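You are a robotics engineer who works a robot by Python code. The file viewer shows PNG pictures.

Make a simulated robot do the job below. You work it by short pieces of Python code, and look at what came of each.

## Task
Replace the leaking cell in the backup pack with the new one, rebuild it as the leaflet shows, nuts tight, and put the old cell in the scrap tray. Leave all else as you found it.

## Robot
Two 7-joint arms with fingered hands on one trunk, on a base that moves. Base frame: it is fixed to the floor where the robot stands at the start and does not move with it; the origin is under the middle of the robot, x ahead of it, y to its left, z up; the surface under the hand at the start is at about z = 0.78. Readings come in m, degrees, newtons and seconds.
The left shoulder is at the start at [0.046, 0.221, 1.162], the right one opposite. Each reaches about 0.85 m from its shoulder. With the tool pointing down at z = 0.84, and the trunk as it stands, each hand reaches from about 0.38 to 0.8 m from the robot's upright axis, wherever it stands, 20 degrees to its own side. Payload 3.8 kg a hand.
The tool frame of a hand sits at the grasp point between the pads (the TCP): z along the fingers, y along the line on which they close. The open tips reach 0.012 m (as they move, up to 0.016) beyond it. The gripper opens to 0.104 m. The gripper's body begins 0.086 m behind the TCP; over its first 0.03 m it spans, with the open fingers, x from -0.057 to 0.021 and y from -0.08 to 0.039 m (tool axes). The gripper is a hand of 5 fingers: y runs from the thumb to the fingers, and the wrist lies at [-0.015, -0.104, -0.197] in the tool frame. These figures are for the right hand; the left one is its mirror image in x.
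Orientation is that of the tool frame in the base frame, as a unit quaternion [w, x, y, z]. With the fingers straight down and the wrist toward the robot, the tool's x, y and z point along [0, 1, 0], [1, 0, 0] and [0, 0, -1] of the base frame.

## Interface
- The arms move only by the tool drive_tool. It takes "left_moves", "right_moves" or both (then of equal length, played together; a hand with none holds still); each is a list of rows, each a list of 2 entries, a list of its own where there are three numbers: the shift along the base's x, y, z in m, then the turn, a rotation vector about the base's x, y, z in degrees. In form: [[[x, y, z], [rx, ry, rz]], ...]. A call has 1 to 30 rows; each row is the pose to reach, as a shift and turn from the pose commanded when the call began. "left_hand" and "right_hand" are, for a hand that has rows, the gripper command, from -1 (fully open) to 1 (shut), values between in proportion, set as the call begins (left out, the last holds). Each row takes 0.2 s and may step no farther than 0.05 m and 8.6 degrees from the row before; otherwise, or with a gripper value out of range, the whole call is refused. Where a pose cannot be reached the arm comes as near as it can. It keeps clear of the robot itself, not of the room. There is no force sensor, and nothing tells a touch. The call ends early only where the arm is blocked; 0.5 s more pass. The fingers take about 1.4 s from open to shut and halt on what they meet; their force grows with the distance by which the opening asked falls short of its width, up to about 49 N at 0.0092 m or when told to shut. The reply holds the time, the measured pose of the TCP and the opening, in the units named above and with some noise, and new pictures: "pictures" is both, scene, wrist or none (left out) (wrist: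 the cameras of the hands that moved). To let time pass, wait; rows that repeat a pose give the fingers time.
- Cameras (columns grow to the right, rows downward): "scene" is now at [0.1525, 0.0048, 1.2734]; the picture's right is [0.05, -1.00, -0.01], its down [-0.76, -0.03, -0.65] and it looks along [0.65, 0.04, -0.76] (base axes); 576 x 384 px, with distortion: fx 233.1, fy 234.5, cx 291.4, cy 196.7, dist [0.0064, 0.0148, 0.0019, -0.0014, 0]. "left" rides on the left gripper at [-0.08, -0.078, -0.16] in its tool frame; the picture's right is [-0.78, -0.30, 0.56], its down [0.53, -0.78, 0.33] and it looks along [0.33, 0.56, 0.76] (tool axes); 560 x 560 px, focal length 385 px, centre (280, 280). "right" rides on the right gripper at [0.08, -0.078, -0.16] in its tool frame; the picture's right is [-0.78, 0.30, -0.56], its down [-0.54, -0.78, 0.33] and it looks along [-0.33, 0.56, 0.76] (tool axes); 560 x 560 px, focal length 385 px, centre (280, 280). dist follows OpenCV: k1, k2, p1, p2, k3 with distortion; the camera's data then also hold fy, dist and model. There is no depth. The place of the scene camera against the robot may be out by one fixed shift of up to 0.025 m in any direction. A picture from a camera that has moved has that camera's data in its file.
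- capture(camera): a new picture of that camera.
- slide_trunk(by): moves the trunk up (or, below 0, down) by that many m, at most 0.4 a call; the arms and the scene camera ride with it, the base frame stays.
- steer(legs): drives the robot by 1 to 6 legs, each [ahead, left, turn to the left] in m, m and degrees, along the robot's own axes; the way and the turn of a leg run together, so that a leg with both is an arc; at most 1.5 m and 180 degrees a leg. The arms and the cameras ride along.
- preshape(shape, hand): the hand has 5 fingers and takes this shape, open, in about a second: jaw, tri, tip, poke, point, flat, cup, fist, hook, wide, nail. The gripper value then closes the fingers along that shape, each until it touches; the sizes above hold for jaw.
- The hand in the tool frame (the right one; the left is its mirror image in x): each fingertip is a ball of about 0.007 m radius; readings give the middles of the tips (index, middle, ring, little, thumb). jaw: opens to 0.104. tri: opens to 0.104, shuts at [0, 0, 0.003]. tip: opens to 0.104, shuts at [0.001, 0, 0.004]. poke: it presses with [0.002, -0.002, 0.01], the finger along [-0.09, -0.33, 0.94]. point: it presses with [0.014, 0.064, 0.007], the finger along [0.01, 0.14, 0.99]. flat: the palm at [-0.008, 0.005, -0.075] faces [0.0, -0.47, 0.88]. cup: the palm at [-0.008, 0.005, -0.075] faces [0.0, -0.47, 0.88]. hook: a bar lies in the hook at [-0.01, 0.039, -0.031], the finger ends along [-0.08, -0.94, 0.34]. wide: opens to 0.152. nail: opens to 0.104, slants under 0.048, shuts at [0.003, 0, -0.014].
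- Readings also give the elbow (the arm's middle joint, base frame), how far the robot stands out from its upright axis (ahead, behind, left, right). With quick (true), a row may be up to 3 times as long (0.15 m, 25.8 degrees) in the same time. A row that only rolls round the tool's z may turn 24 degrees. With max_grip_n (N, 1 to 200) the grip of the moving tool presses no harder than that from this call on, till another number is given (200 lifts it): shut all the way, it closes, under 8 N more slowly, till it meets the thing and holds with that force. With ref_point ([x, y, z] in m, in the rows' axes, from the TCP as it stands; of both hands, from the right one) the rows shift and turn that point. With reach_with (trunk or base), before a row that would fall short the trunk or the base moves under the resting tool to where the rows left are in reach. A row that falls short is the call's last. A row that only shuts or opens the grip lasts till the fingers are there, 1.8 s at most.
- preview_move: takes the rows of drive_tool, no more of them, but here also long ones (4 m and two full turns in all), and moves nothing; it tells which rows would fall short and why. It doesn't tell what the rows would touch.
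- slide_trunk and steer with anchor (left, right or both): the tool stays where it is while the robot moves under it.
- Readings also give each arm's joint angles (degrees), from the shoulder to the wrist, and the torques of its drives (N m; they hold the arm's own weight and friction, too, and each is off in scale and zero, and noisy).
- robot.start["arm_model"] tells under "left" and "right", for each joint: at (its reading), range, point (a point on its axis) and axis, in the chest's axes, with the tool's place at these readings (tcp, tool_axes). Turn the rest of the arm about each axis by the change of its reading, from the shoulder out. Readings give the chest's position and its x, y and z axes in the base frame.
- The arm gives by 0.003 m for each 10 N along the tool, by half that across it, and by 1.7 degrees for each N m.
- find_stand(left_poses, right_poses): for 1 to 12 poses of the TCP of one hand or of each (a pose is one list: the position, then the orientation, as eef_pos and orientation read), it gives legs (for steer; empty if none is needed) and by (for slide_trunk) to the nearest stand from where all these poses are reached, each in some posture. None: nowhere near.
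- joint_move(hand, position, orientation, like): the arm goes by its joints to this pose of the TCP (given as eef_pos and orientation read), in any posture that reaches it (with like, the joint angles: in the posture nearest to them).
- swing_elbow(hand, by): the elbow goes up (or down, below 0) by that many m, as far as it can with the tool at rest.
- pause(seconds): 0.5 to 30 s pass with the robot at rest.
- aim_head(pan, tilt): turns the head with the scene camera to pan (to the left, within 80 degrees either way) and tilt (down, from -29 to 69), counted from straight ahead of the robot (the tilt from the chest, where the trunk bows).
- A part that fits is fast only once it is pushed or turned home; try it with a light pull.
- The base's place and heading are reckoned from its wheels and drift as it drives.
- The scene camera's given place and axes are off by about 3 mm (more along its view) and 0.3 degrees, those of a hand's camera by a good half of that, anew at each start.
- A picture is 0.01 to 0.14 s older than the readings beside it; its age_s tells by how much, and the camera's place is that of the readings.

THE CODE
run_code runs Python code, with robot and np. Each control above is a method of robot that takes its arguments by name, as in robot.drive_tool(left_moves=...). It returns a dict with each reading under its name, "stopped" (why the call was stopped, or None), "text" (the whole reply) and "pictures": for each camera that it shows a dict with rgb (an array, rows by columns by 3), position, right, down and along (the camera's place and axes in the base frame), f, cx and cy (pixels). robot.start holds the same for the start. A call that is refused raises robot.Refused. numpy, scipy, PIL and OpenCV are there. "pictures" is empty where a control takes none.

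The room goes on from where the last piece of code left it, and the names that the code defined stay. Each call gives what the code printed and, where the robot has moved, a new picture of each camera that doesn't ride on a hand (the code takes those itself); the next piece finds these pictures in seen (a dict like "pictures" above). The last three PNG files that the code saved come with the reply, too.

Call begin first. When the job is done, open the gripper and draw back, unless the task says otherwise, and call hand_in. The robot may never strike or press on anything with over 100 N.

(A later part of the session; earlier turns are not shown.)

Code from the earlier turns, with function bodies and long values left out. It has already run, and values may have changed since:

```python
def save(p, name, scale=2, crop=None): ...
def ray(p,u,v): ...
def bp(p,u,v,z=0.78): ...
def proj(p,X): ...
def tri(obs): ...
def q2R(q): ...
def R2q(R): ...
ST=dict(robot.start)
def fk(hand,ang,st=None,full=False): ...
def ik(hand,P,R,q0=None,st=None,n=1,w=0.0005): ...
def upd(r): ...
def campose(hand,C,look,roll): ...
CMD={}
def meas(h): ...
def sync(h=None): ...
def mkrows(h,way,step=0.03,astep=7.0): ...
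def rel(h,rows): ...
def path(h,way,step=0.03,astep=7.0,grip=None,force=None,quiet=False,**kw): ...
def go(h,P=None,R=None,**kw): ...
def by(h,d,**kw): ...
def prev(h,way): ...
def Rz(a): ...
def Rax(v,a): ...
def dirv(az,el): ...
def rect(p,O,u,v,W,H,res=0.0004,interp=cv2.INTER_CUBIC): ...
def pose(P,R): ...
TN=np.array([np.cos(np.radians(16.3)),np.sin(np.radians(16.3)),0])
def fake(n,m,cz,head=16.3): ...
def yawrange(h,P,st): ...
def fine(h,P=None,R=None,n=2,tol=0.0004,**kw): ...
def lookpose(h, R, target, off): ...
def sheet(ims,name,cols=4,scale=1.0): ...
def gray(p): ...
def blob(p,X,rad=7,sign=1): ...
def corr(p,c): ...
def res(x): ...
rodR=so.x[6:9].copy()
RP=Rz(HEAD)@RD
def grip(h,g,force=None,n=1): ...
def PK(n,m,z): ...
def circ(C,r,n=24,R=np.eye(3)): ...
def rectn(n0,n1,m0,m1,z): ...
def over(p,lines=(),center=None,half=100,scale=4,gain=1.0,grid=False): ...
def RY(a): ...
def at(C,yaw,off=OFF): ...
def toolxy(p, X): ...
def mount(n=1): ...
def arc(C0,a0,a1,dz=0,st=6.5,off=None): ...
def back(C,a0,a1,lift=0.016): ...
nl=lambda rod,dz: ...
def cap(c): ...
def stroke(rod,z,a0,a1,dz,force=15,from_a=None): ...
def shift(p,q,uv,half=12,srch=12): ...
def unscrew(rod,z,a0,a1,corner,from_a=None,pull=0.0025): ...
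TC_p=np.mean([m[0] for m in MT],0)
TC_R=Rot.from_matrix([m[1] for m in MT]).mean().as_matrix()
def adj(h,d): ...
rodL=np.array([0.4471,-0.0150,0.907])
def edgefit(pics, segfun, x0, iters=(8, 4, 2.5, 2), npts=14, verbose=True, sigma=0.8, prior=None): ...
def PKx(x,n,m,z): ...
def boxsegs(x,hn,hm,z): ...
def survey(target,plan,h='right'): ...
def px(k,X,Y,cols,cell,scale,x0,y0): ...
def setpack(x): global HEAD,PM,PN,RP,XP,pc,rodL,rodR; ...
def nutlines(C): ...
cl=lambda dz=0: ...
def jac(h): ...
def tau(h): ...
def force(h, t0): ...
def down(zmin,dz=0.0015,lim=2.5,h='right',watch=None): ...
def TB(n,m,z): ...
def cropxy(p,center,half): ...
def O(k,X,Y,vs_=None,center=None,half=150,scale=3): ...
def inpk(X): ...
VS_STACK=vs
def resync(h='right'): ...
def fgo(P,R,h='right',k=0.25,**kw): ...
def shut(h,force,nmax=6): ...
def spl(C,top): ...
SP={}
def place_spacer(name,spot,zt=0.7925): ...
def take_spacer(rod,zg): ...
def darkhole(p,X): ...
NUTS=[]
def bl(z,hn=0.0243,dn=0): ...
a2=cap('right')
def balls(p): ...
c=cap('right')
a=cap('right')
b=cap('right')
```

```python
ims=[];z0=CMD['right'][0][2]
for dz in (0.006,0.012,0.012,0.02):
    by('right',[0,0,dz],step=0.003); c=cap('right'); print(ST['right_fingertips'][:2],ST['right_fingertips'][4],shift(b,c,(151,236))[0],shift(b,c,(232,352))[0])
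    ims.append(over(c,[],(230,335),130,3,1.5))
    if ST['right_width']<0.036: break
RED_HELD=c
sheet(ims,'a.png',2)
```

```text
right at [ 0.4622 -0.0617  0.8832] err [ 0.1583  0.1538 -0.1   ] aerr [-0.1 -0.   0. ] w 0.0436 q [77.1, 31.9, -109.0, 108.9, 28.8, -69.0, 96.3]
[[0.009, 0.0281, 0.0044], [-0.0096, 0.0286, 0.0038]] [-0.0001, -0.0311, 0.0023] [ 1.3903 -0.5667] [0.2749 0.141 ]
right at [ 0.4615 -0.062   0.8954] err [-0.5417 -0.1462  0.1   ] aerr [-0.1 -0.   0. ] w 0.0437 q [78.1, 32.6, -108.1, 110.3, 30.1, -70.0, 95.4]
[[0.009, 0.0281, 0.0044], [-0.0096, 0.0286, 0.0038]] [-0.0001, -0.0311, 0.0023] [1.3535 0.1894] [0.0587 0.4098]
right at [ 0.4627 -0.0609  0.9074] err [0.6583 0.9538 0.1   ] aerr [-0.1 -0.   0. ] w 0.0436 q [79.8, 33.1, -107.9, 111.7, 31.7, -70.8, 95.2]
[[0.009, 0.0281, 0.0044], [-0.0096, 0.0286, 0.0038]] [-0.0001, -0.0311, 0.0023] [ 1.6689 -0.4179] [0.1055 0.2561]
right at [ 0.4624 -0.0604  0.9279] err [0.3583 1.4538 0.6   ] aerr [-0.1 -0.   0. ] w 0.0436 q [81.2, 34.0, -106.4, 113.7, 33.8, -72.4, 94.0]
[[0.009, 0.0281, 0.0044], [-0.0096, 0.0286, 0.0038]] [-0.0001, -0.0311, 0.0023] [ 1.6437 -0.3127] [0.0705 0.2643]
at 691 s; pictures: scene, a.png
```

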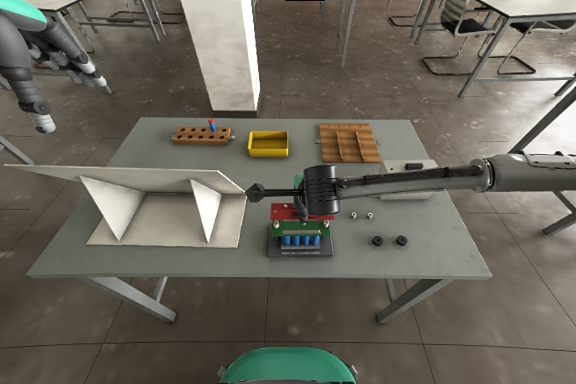

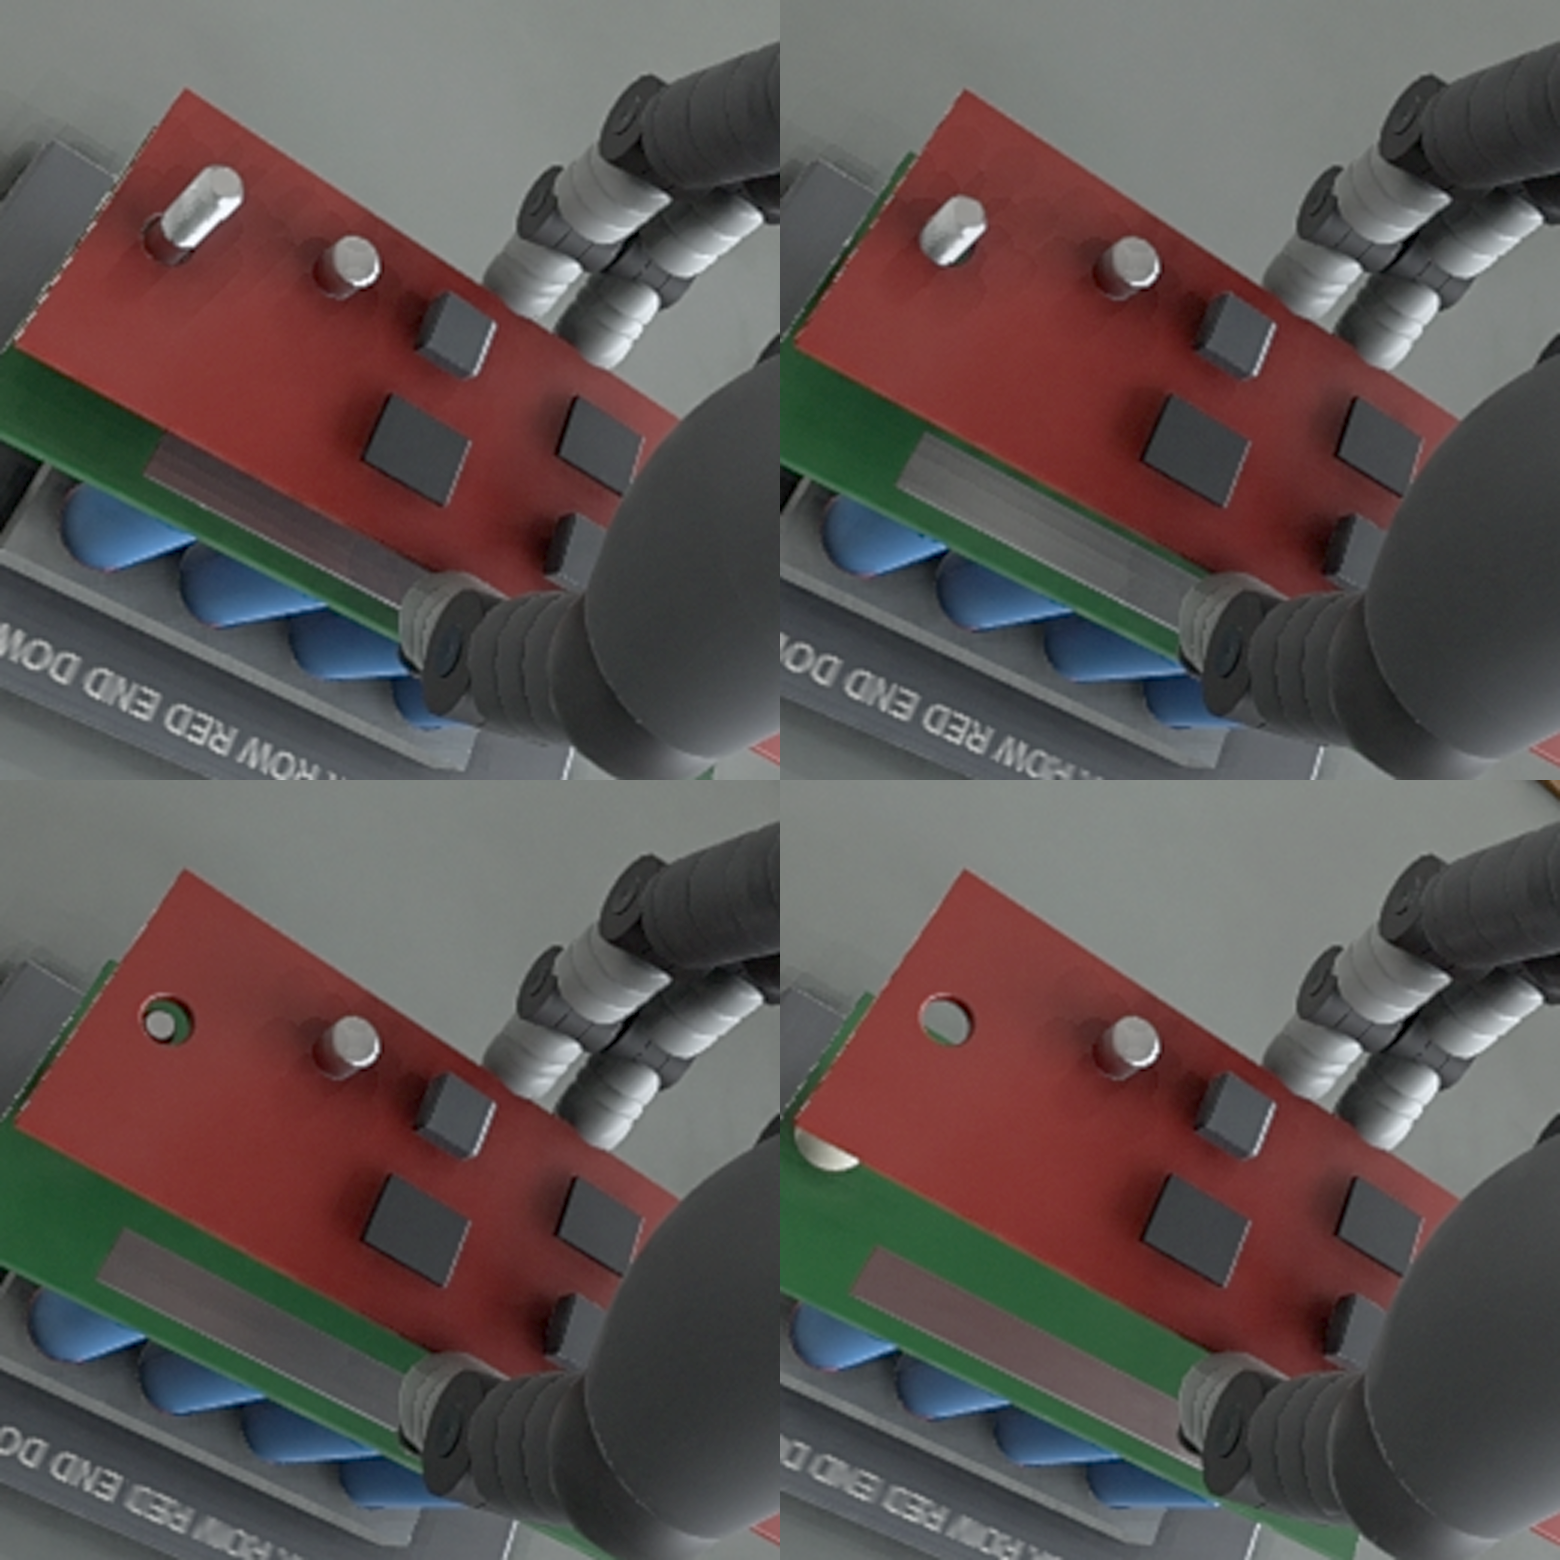

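```python
REDP=(NUTS[0]+NUTS[1])/2+0.0014*TN
fgo(PK(0.001,0,0.94),RP,step=0.01); fgo([REDP[0],REDP[1],0.94],RY(17.2),step=0.015)
fgo([REDP[0],REDP[1],0.815],RY(17.2),step=0.015); a=cap('right'); fgo([REDP[0],REDP[1],0.803],RY(17.2),step=0.005)
w=[cap('right')]; down(0.797,dz=0.0012,lim=2.2,watch=w)
for x in w: print(shift(w[0],x,(161,235))[0],shift(w[0],x,(240,355))[0])
sheet([over(x,nutlines(NUTS[0])+nutlines(NUTS[1]),(230,335),130,3,1.5) for x in (a,w[-1])],'a.png',2)
```

```text
right at [ 0.4615 -0.0625  0.9391] err [-0.0555 -1.0949 -0.9   ] aerr [-0.2 -0.   0. ] w 0.0436 q [82.2, 34.5, -105.2, 114.8, 35.4, -73.5, 93.1]
right at [ 0.5226 -0.3093  0.9413] err [-1.0254 -0.1032  1.3   ] aerr [ 0. -0. -0.] w 0.0436 q [85.0, 80.7, -109.5, 122.8, 38.9, -46.4, 63.8]
right at [ 0.5232 -0.3079  0.815 ] err [-0.4254  1.2968  0.    ] aerr [-0.2 -0.  -0. ] w 0.0436 q [72.3, 67.8, -115.4, 107.2, 16.6, -36.3, 85.0]
right at [ 0.5235 -0.309   0.8034] err [-0.1254  0.1968  0.4   ] aerr [-0.2 -0.  -0. ] w 0.0436 q [70.5, 66.7, -114.9, 105.3, 14.8, -35.5, 86.7]
  z 0.8019 meas 0.8011 F [-1.  -0.7  1.6]
  z 0.8007 meas 0.7997 F [ 0.3  0.1 -0.2]
  z 0.7995 meas 0.7993 F [-0.1 -0.  -0.5]
  z 0.7983 meas 0.7992 F [ 0.5  0.5 -2.9]
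[-0.0025 -0.0201] [-0.0306  0.0097]
[ 0.0214 -0.0791] [-0.0313  0.0113]
[-0.0312 -0.1071] [-0.0422  0.0052]
[-0.426  -0.1126] [-0.0921 -0.0239]
[ 3.2977 -4.2807] [0.1049 0.2692]
at 701 s; pictures: scene, a.png
```

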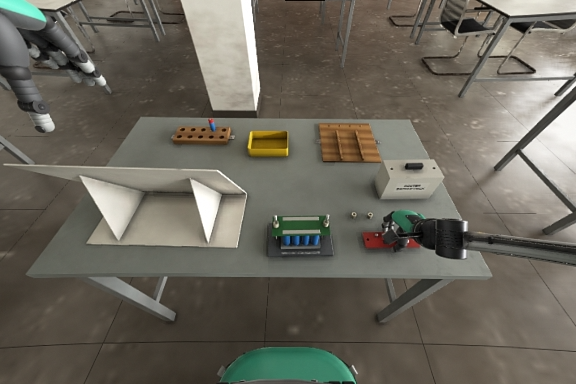

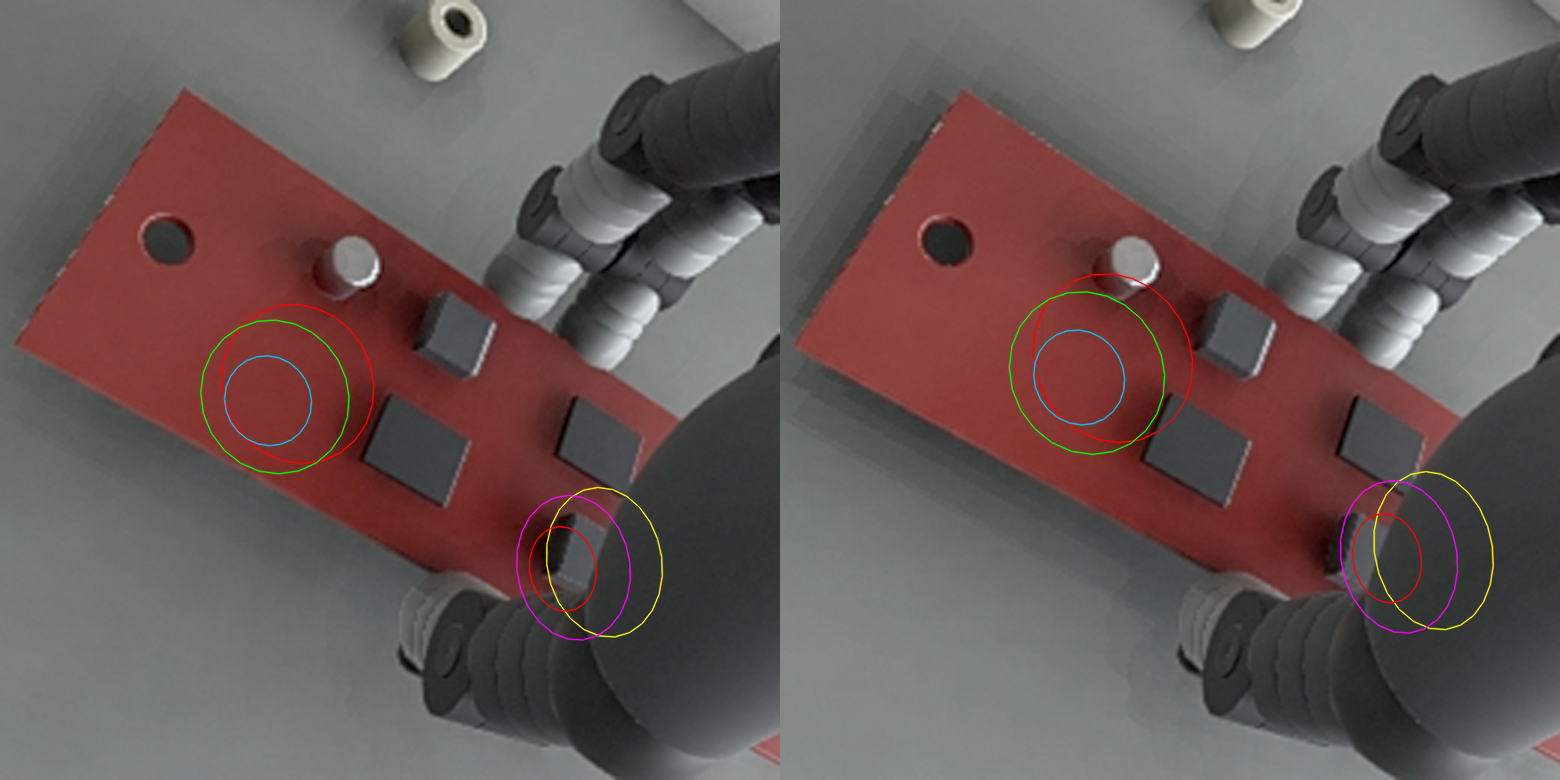

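```python
RED_PUT=(CMD['right'][0].copy(),17.2); RED_W=w[-1]
grip('right',-0.12,force=5,n=4); a=cap('right'); RED_OPEN=a; print(ST['right_width'])
by('right',[0,0,0.03],step=0.008); b=cap('right')
sheet([over(x,[],(230,335),130,3,1.5) for x in (w[-1],a,b)],'b.png',2)
fgo([REDP[0],REDP[1],0.96],RY(17.2))
vs=survey(PK(0,0.0,0.87),[(15,[0.06,0.06,0.08]),(55,[0.07,0.04,0.08]),(95,[0.07,0.04,0.08]),(140,[0.05,0.04,0.08])])
xg=edgefit(vs,lambda x,p:boxsegs(x,x[3],x[4],x[5]),list(XP)+[0.028,0.075,0.858]); print(np.degrees(xg[2]),inpk(np.array([xg[0],xg[1],0])))
xb=edgefit(vs,lambda x,p:boxsegs(x,0.0493,0.0913,0.784),list(XP),iters=(4,3,2,2)); print(np.degrees(xb[2]),inpk(np.array([xb[0],xb[1],0])))
sheet([over(q,spl(rodL,0.873)+spl(rodR,0.873)+[rectn(-0.028,0.028,-0.075,0.075,0.858)],PK(0,0,0.86),150,3,1.3) for q in vs[:4]],'a.png',2)
```

```text
0.0581
right at [ 0.5226 -0.3088  0.8282] err [-0.994   0.3476 -0.1   ] aerr [-0.  -0.1 -0. ] w 0.0581 q [74.7, 69.3, -116.2, 109.3, 18.5, -37.0, 83.3]
right at [ 0.5225 -0.3089  0.9605] err [-1.1254  0.2968  0.5   ] aerr [-0.2 -0.  -0. ] w 0.0581 q [87.9, 82.1, -108.9, 124.8, 42.4, -48.7, 61.2]
edgefit [ 0.4605 -0.0613  0.2999  0.0252  0.0743  0.859 ] n 169 med res 0.26
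17.1803465345479 [-0.      0.0004  0.    ]
edgefit [ 0.4601 -0.0607  0.3417] n 117 med res 1.07
19.578040300829308 [-0.0002  0.0011  0.    ]
at 712 s; pictures: scene, b.png, a.png
```

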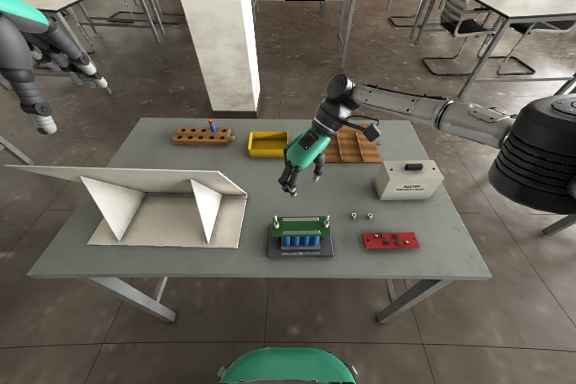

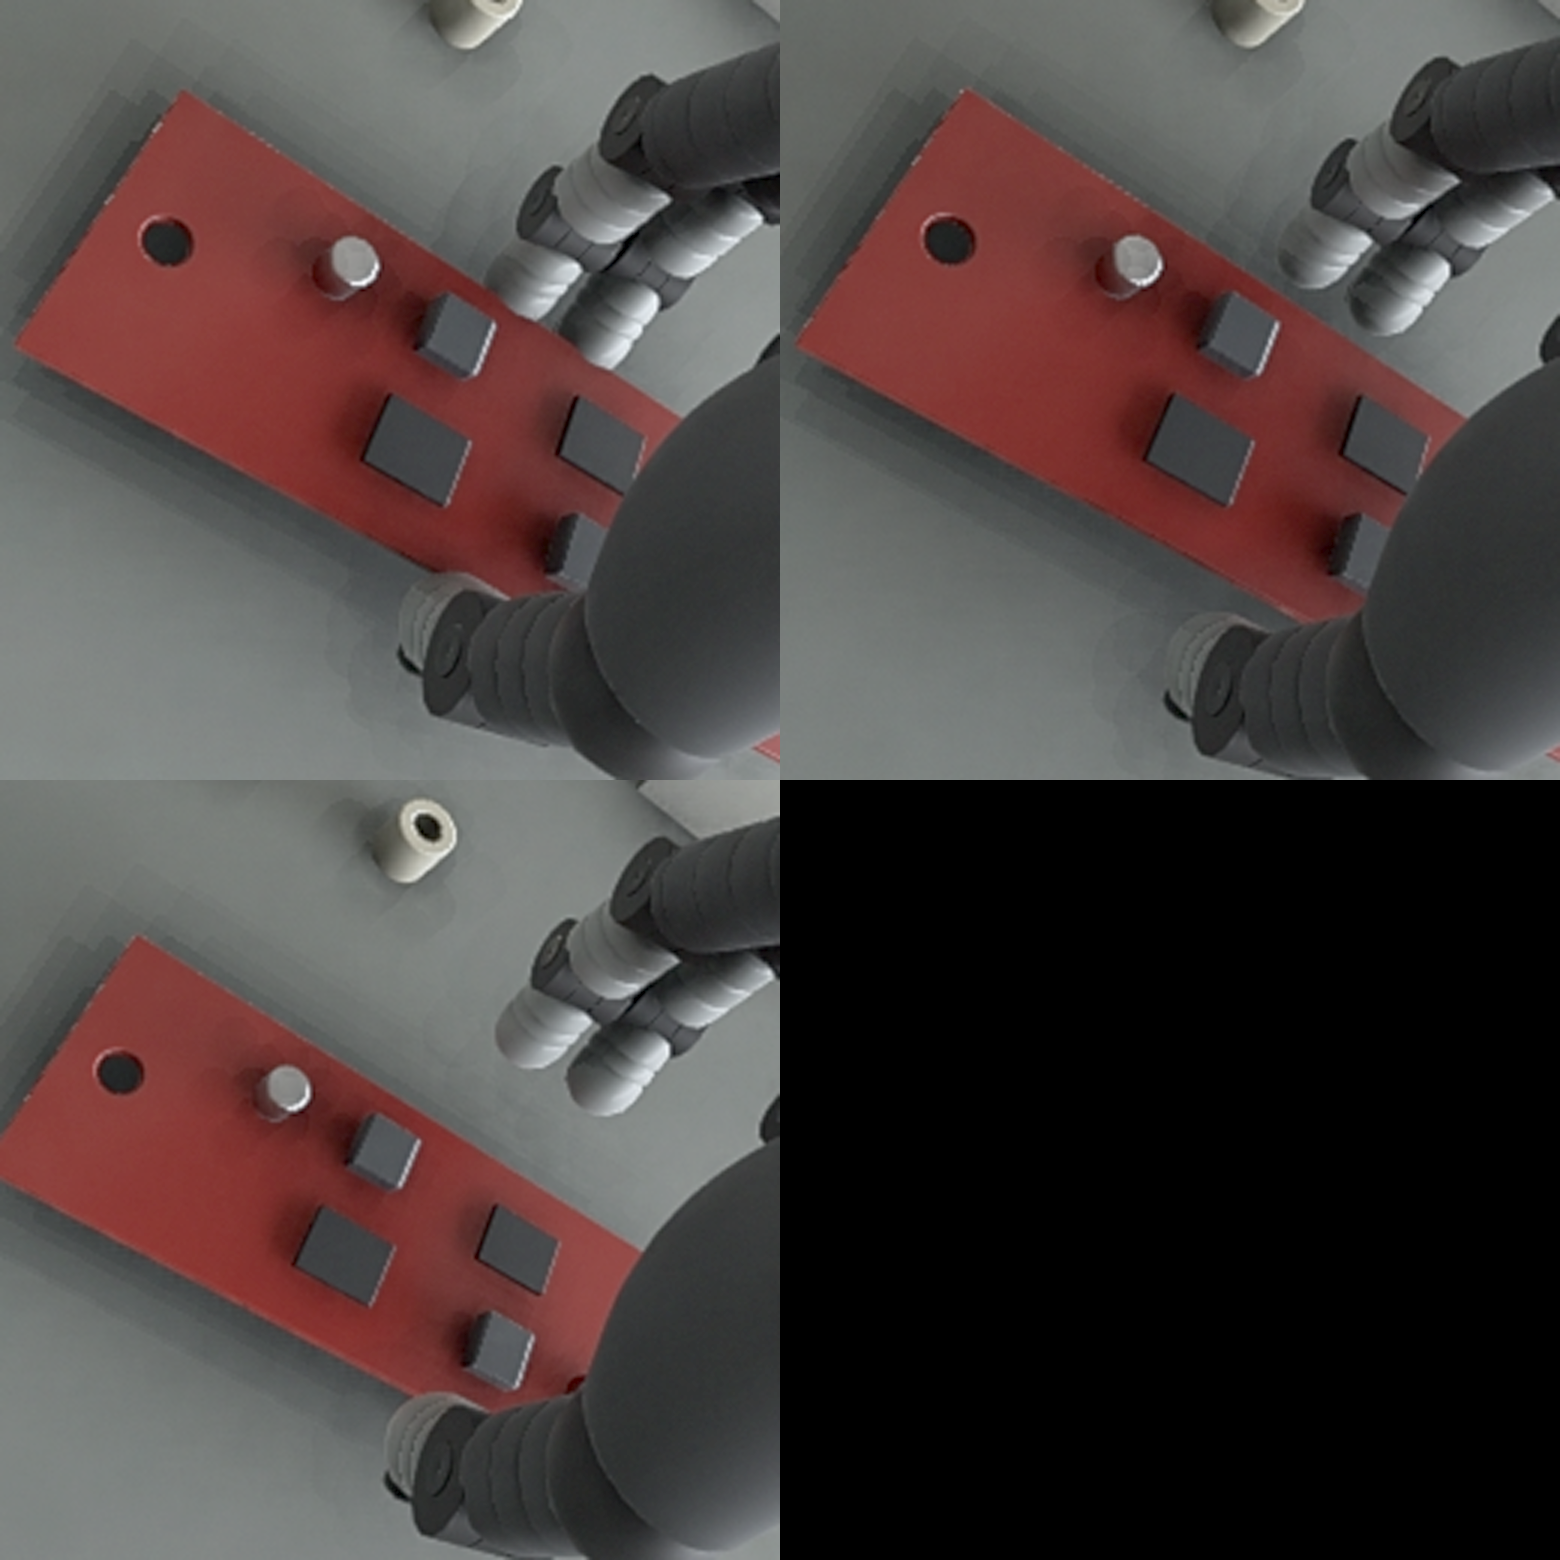

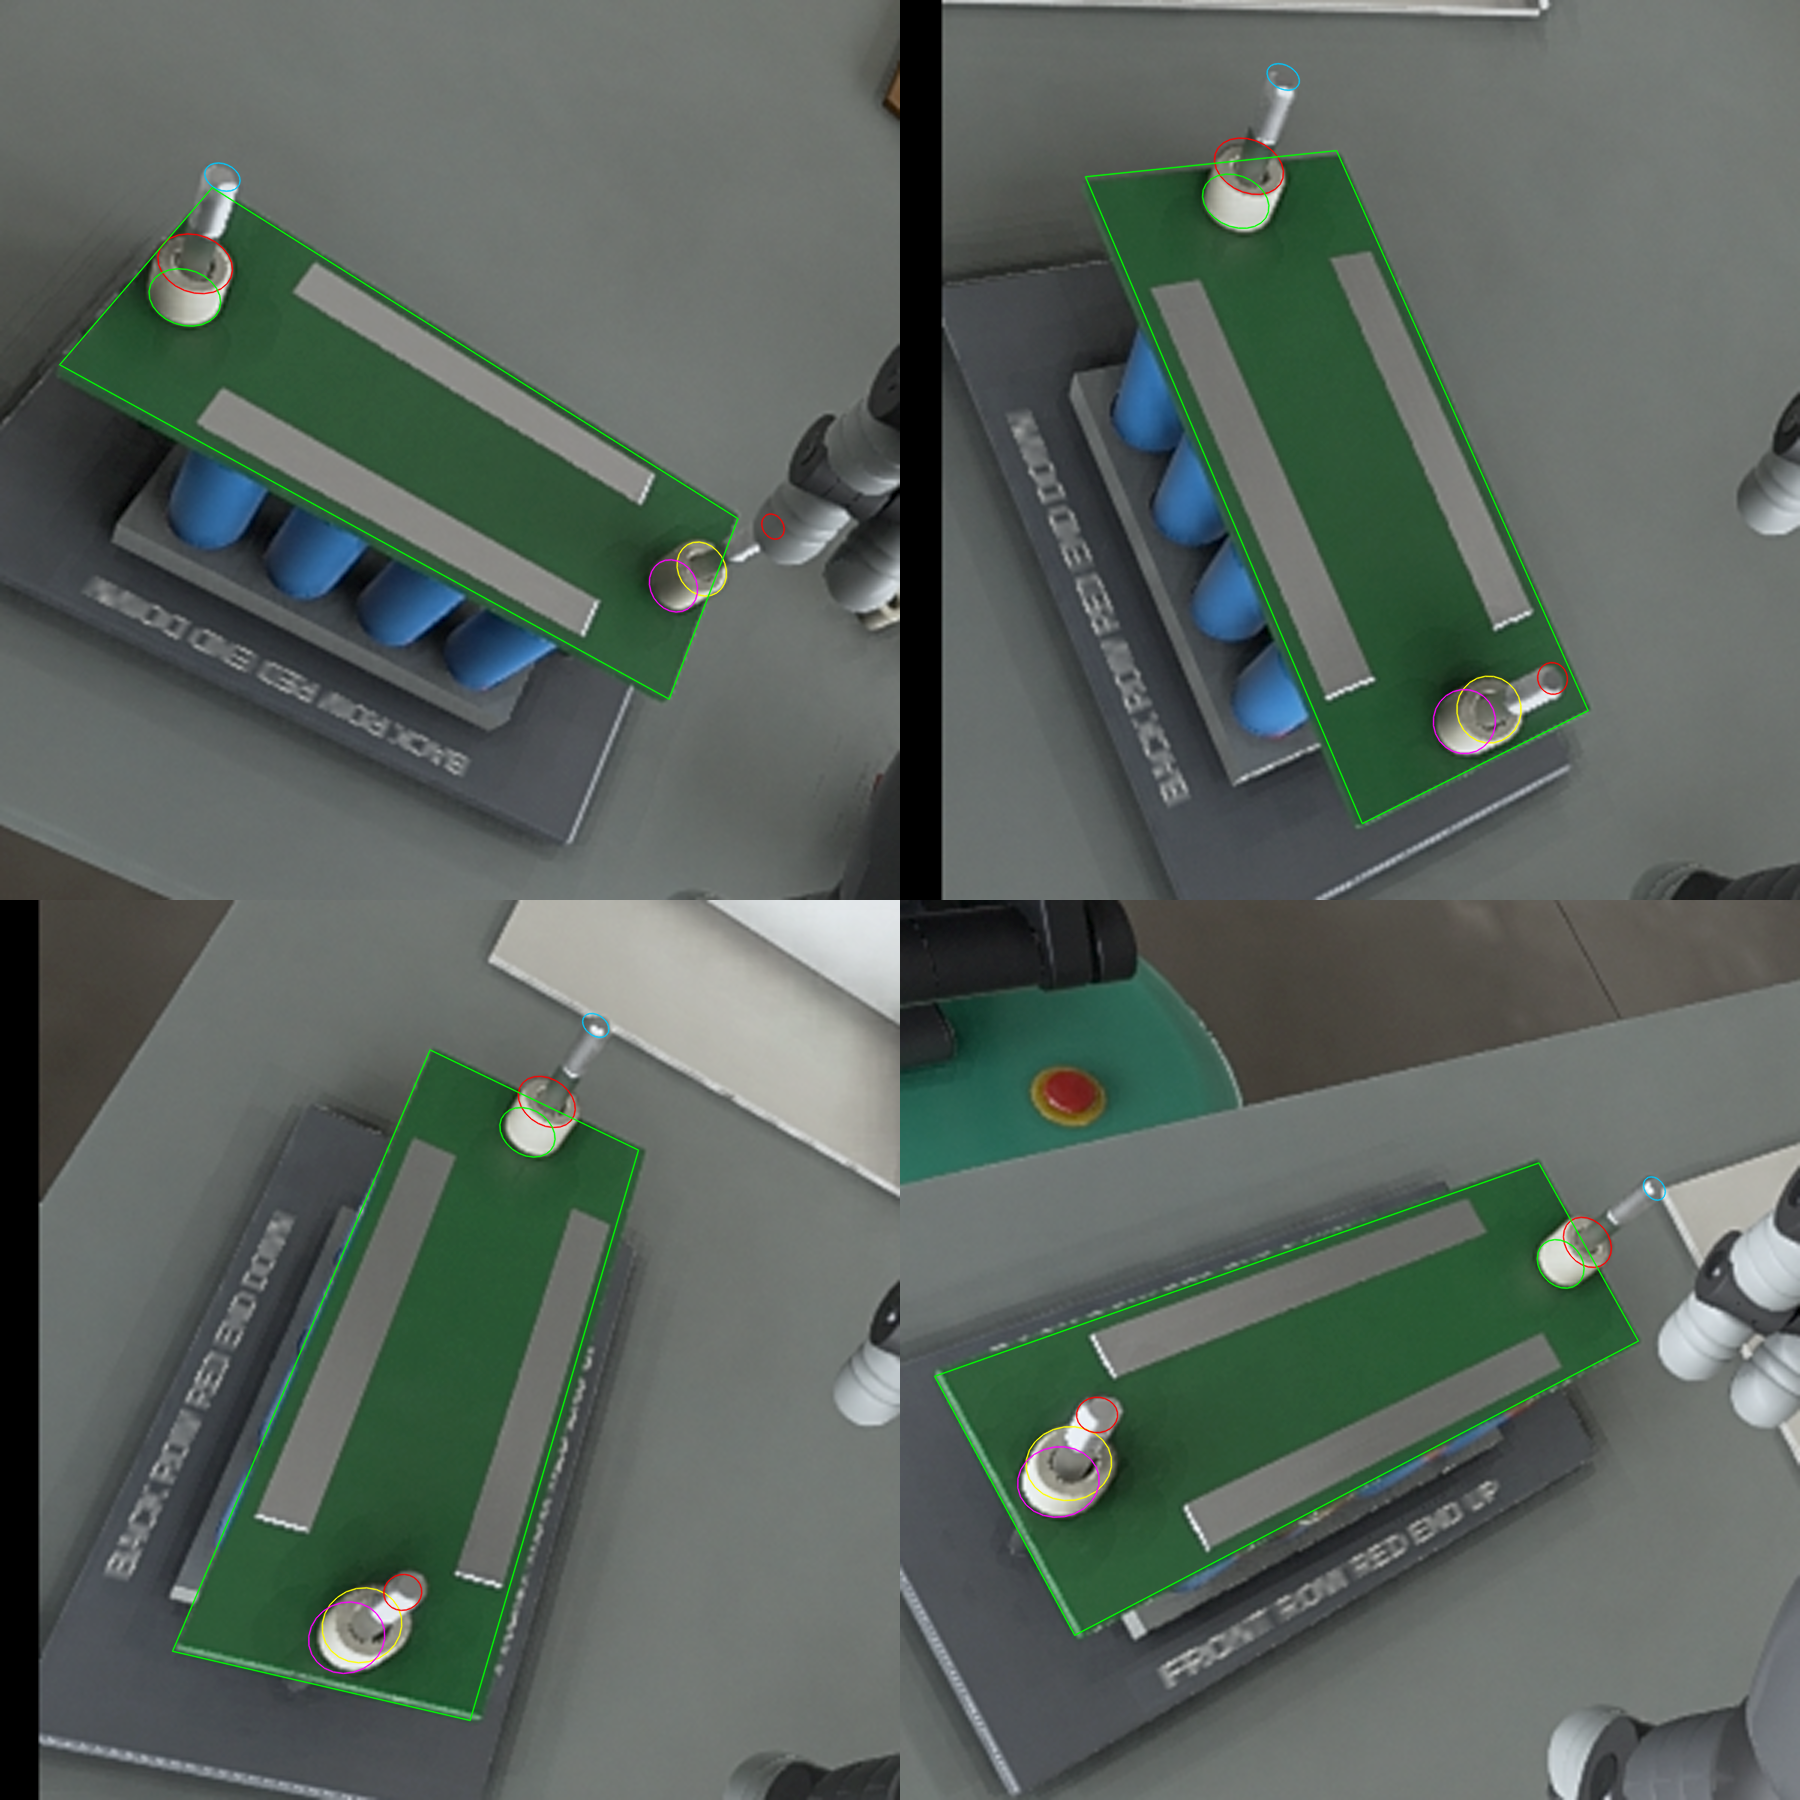

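```python
VS_GREEN=vs
fgo(PK(0,-0.1,0.97),RY(80)); fgo(PK(0,-0.07,0.95),RP); grip('right',0.42,force=15,n=2)
ims=take_spacer(rodR,0.8705)
if 0.002<ST['right_width']<0.012:
    ims+=[over(x,[],(270,345),60,5,1.3) for x in place_spacer('LR',TB(0.112,-0.175,0))]
sheet(ims,'a.png',3)
```

```text
right at [ 0.4898 -0.1574  0.9692] err [-0.2874 -0.1464 -0.8   ] aerr [ 0.2 -0.1  0. ] w 0.0581 q [96.1, 59.2, -114.6, 109.8, 99.1, -33.9, -22.3]
right at [ 0.4823 -0.1272  0.9501] err [1.0588 1.3875 0.1   ] aerr [0.3 0.2 0.1] w 0.0581 q [86.6, 47.8, -109.3, 120.8, 35.7, -66.5, 89.2]
right at [ 0.4792 -0.1236  0.8727] err [ 0.0584 -0.1205  2.2   ] aerr [-0.  -0.3  0.3] w 0.0301 q [78.1, 42.6, -112.8, 112.8, 25.1, -62.6, 94.9]
shut 4 0.0069 [[0.007, 0.0097, 0.0042], [-0.0094, 0.0079, 0.0038], [-0.0263, -0.0047, -0.0643], [-0.0372, -0.0064, -0.0703], [-0.0006, -0.0118, 0.002]]
right at [ 0.4806 -0.1238  0.93  ] err [ 1.4438 -0.2904 -0.55  ] aerr [-0.  -0.2  0. ] w 0.0064 q [83.9, 45.9, -109.7, 119.2, 32.3, -66.6, 90.8]
[[0.007, 0.0097, 0.0042], [-0.0088, 0.0082, 0.0033], [-0.0253, -0.0043, -0.0661], [-0.0372, -0.0064, -0.0703], [0.0007, -0.0124, 0.0032]]
right at [ 0.6198 -0.2147  0.7976] err [ 0.6851  0.6313 -0.4   ] aerr [-0.  -0.3  0.1] w 0.0069 q [72.3, 43.4, -111.7, 80.3, 32.4, -33.4, 77.5]
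  z 0.7964 meas 0.797 F [ 1.4  0.9 -1.3]
  z 0.7949 meas 0.7945 F [ 0.8  0.5 -0.9]
  z 0.7934 meas 0.7928 F [-0.1 -0.1  0.3]
  z 0.7925 meas 0.7924 F [ 1.6  1.  -2.7]
at 740 s; pictures: scene, a.png
```

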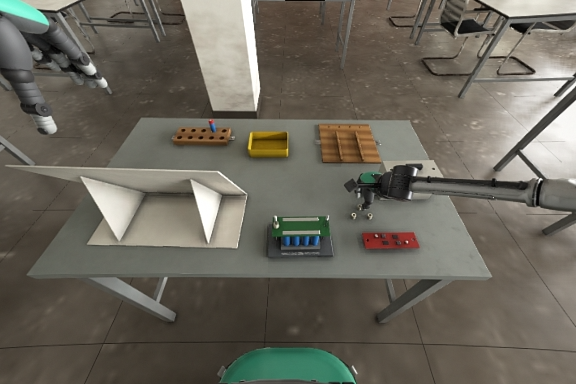

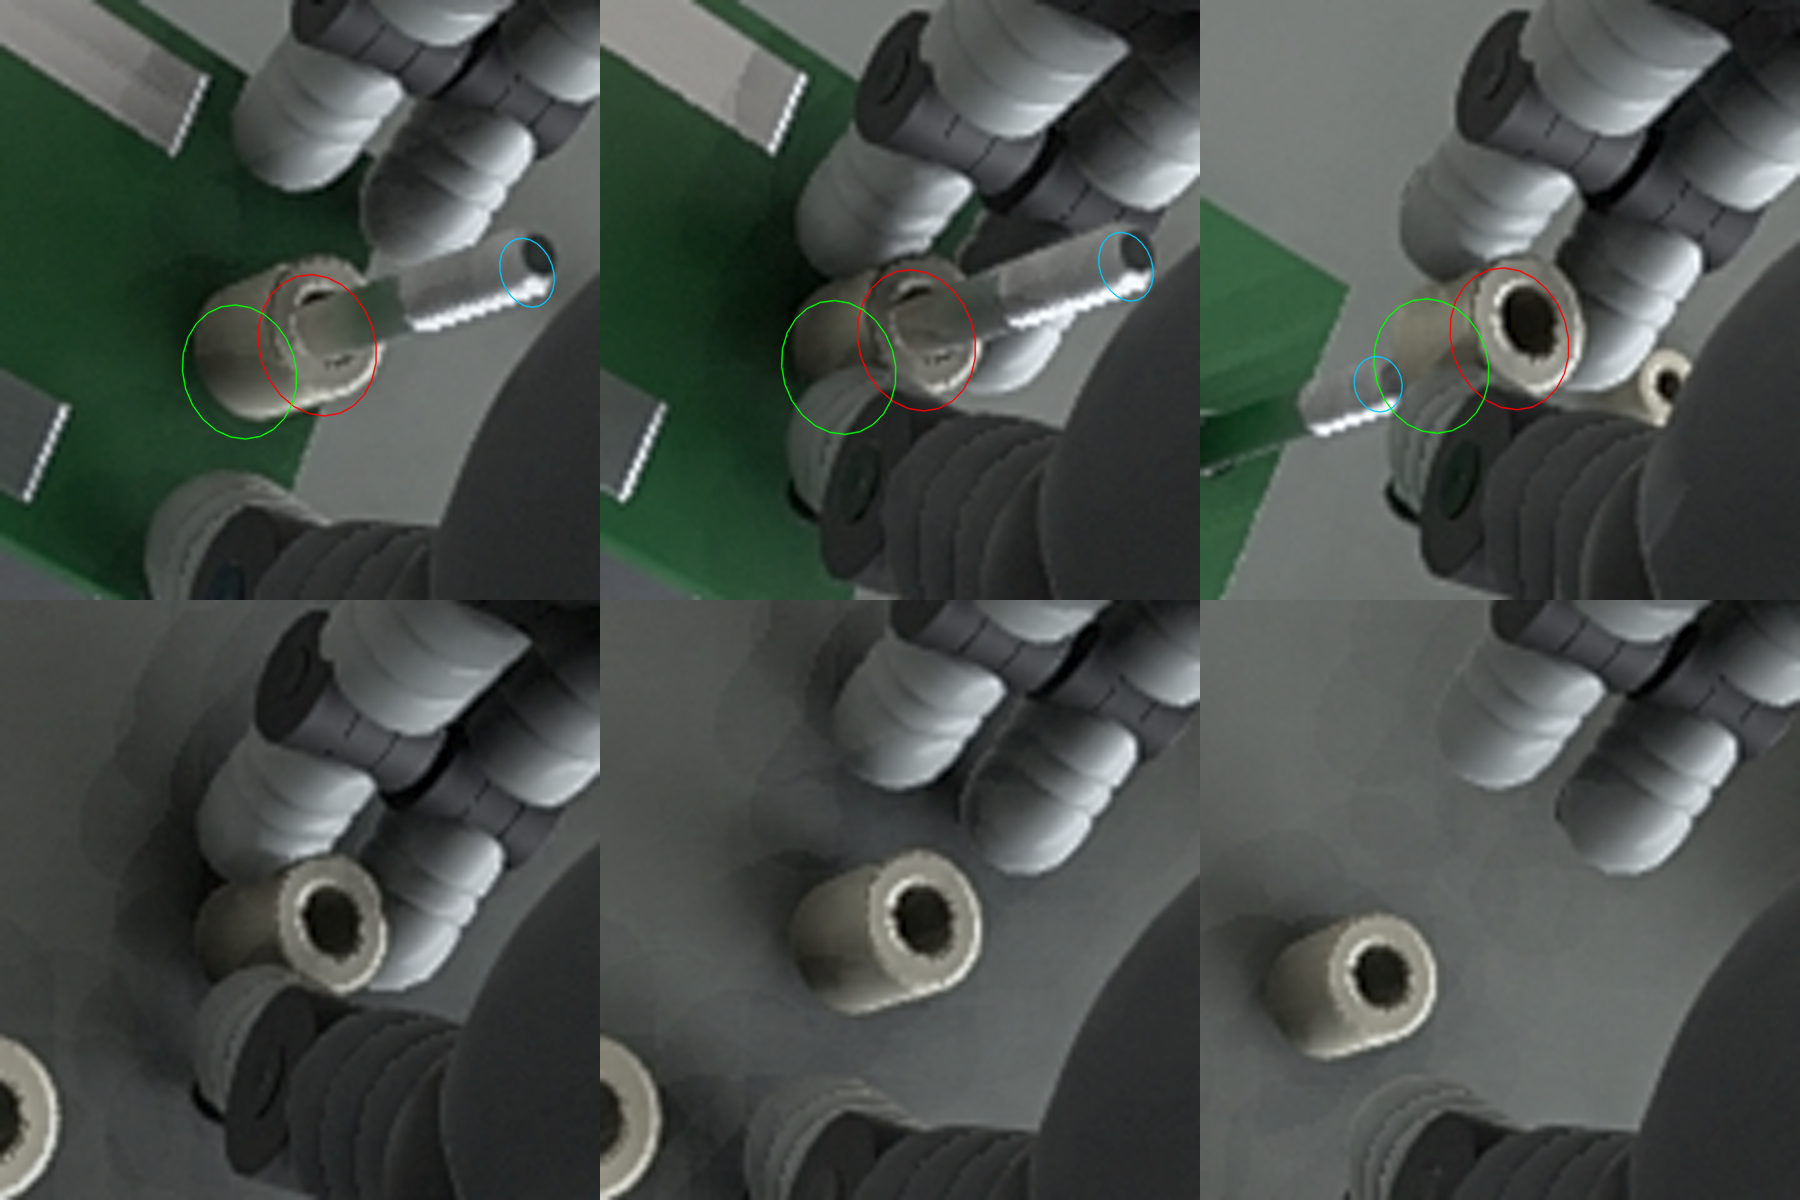

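```python
ims=take_spacer(rodL,0.8705)
if 0.002<ST['right_width']<0.012:
    ims+=[over(x,[],(270,345),60,5,1.3) for x in place_spacer('LL',TB(0.112,-0.122,0))]
sheet(ims,'a.png',3)
by('right',[0,0,0.1])
vp=survey(TB(0.096,-0.162,0.795),[(17,[0.04,0.04,0.12]),(70,[0.05,0.04,0.12]),(115,[0.05,0.04,0.12])])
SPX={}
for k,(g,_) in SP.items():
    G=np.array([g[0],g[1],0.7955]); X,e=tri([(p,)+tuple(blob(p,G,rad=7,sign=-1)) for p in vp]); SPX[k]=X; print(k,X,e,X-G)
sheet([over(q,[circ(X,0.007) for X in SPX.values()],TB(0.096,-0.162,0.79),100,3,1.3) for q in vp],'b.png',3)
```

```text
right at [0.4411 0.0012 0.8704] err [ 0.292   0.4598 -0.1   ] aerr [0.2 0.3 0.1] w 0.0318 q [77.4, 18.5, -111.4, 99.8, 31.3, -70.1, 101.4]
shut 3 0.0048 [[0.0089, 0.0101, 0.0037], [-0.0083, 0.0068, 0.0037], [-0.0246, -0.0053, -0.0652], [-0.0379, -0.0059, -0.071], [0.0005, -0.0122, 0.0041]]
right at [0.4417 0.0002 0.93  ] err [ 0.819  -0.6551  0.025 ] aerr [0.2 0.  0.1] w 0.005 q [83.1, 21.3, -107.4, 106.6, 37.5, -74.8, 98.6]
[[0.0089, 0.0101, 0.0037], [-0.0081, 0.0069, 0.0036], [-0.0246, -0.0053, -0.0652], [-0.0379, -0.0059, -0.071], [-0.0001, -0.0105, 0.0037]]
right at [ 0.6038 -0.1655  0.798 ] err [-0.4395 -1.0384  0.    ] aerr [ 0.2 -0.1  0. ] w 0.006 q [73.0, 37.0, -113.1, 80.2, 31.1, -37.8, 83.3]
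  z 0.7965 meas 0.794 F [ 0.1  0.1 -0.2]
  z 0.795 meas 0.796 F [-0.1 -0.1  0.1]
  z 0.7935 meas 0.7926 F [0.1 0.1 0.1]
  z 0.7925 meas 0.7913 F [-0.4 -0.3  0.4]
right at [ 0.6043 -0.1645  0.9229] err [0.1704 0.2212 0.4   ] aerr [ 0.1 -0.1 -0.1] w 0.0304 q [86.6, 46.7, -110.2, 97.5, 43.9, -48.8, 73.4]
UR [ 0.5833 -0.2014  0.7936] [0.0003 0.0008 0.0006] [ 0.0018 -0.0012 -0.0019]
UL [ 0.5961 -0.2495  0.794 ] [0.0003 0.0008 0.0007] [ 0.0006 -0.0009 -0.0015]
LR [ 0.6216 -0.215   0.7941] [0.0003 0.0009 0.0006] [ 0.0023  0.0001 -0.0014]
LL [ 0.6055 -0.1631  0.7935] [0.0003 0.0008 0.0006] [ 0.0014  0.0017 -0.002 ]
at 768 s; pictures: scene, a.png, b.png
```

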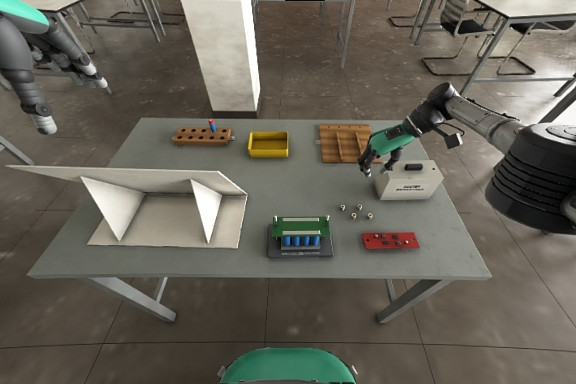

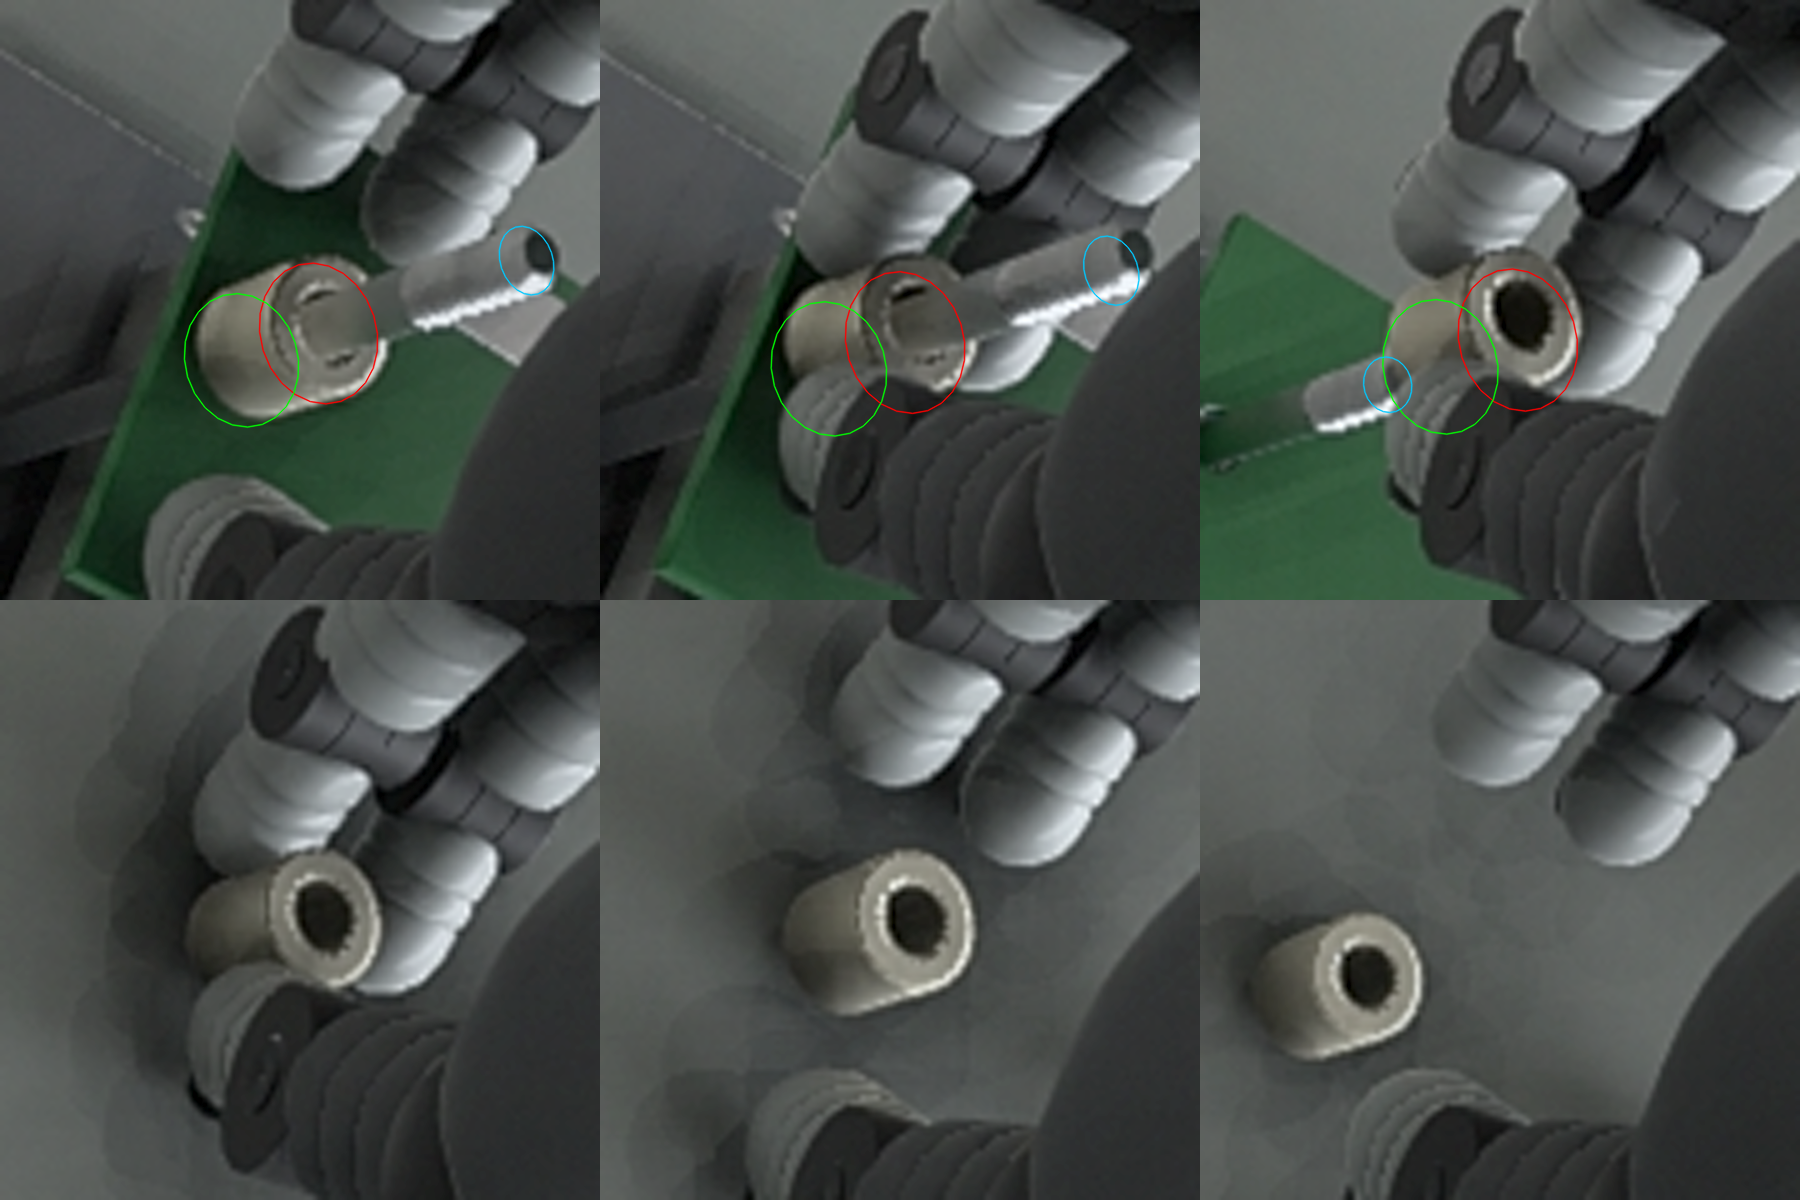

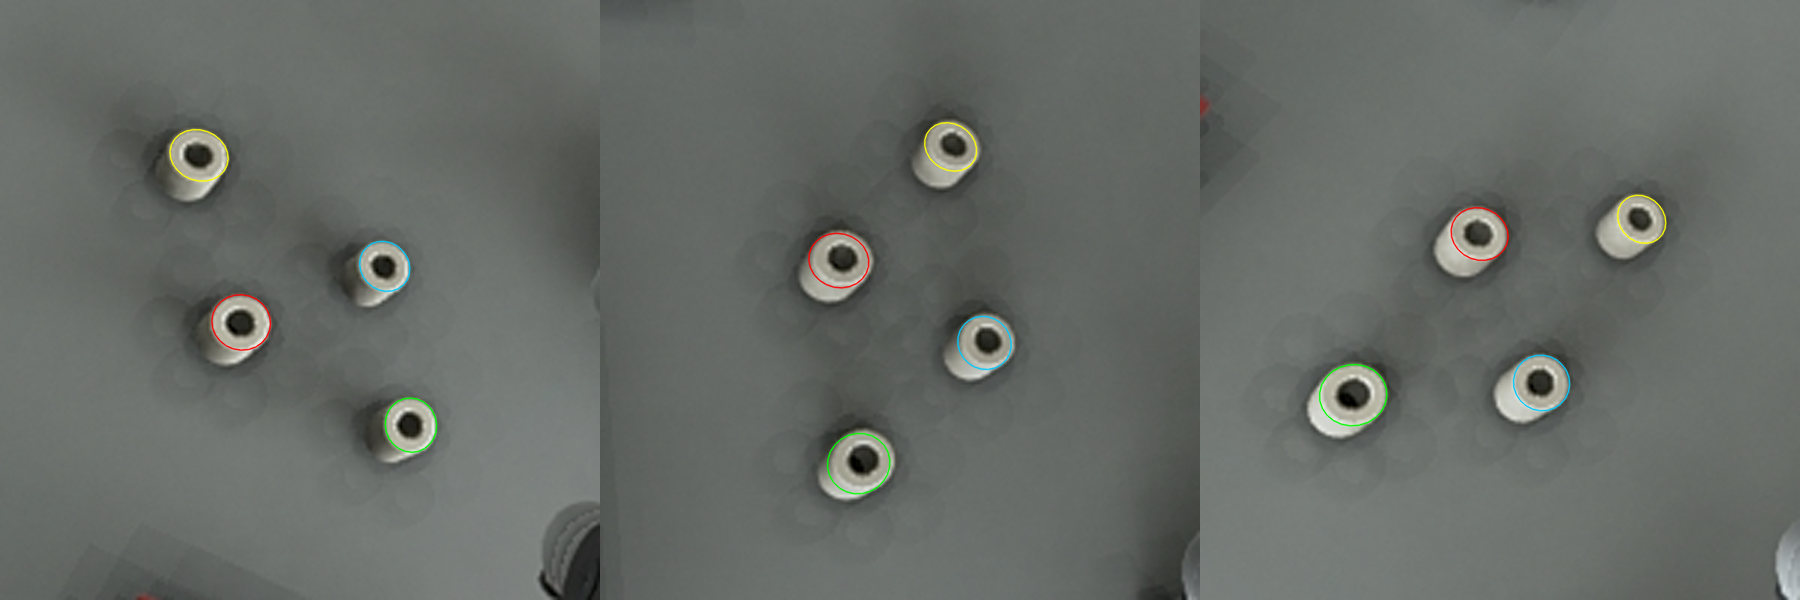

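```python
def cells(nn,pitch,z,r=0.009): return [circ(PK(sn*nn,(j-1.5)*pitch,z),r) for sn in (-1,1) for j in range(4)]
sheet([over(q,cells(0.019,0.025,0.80)+[rectn(-0.033,0.033,-0.052,0.052,0.80)],PK(0,0,0.82),110,4,1.5) for q in (VS_STACK[0],VS_STACK[2],VS_STACK[3],VS_STACK[5])],'a.png',2)
```

```text
at 768 s; pictures: a.png
```

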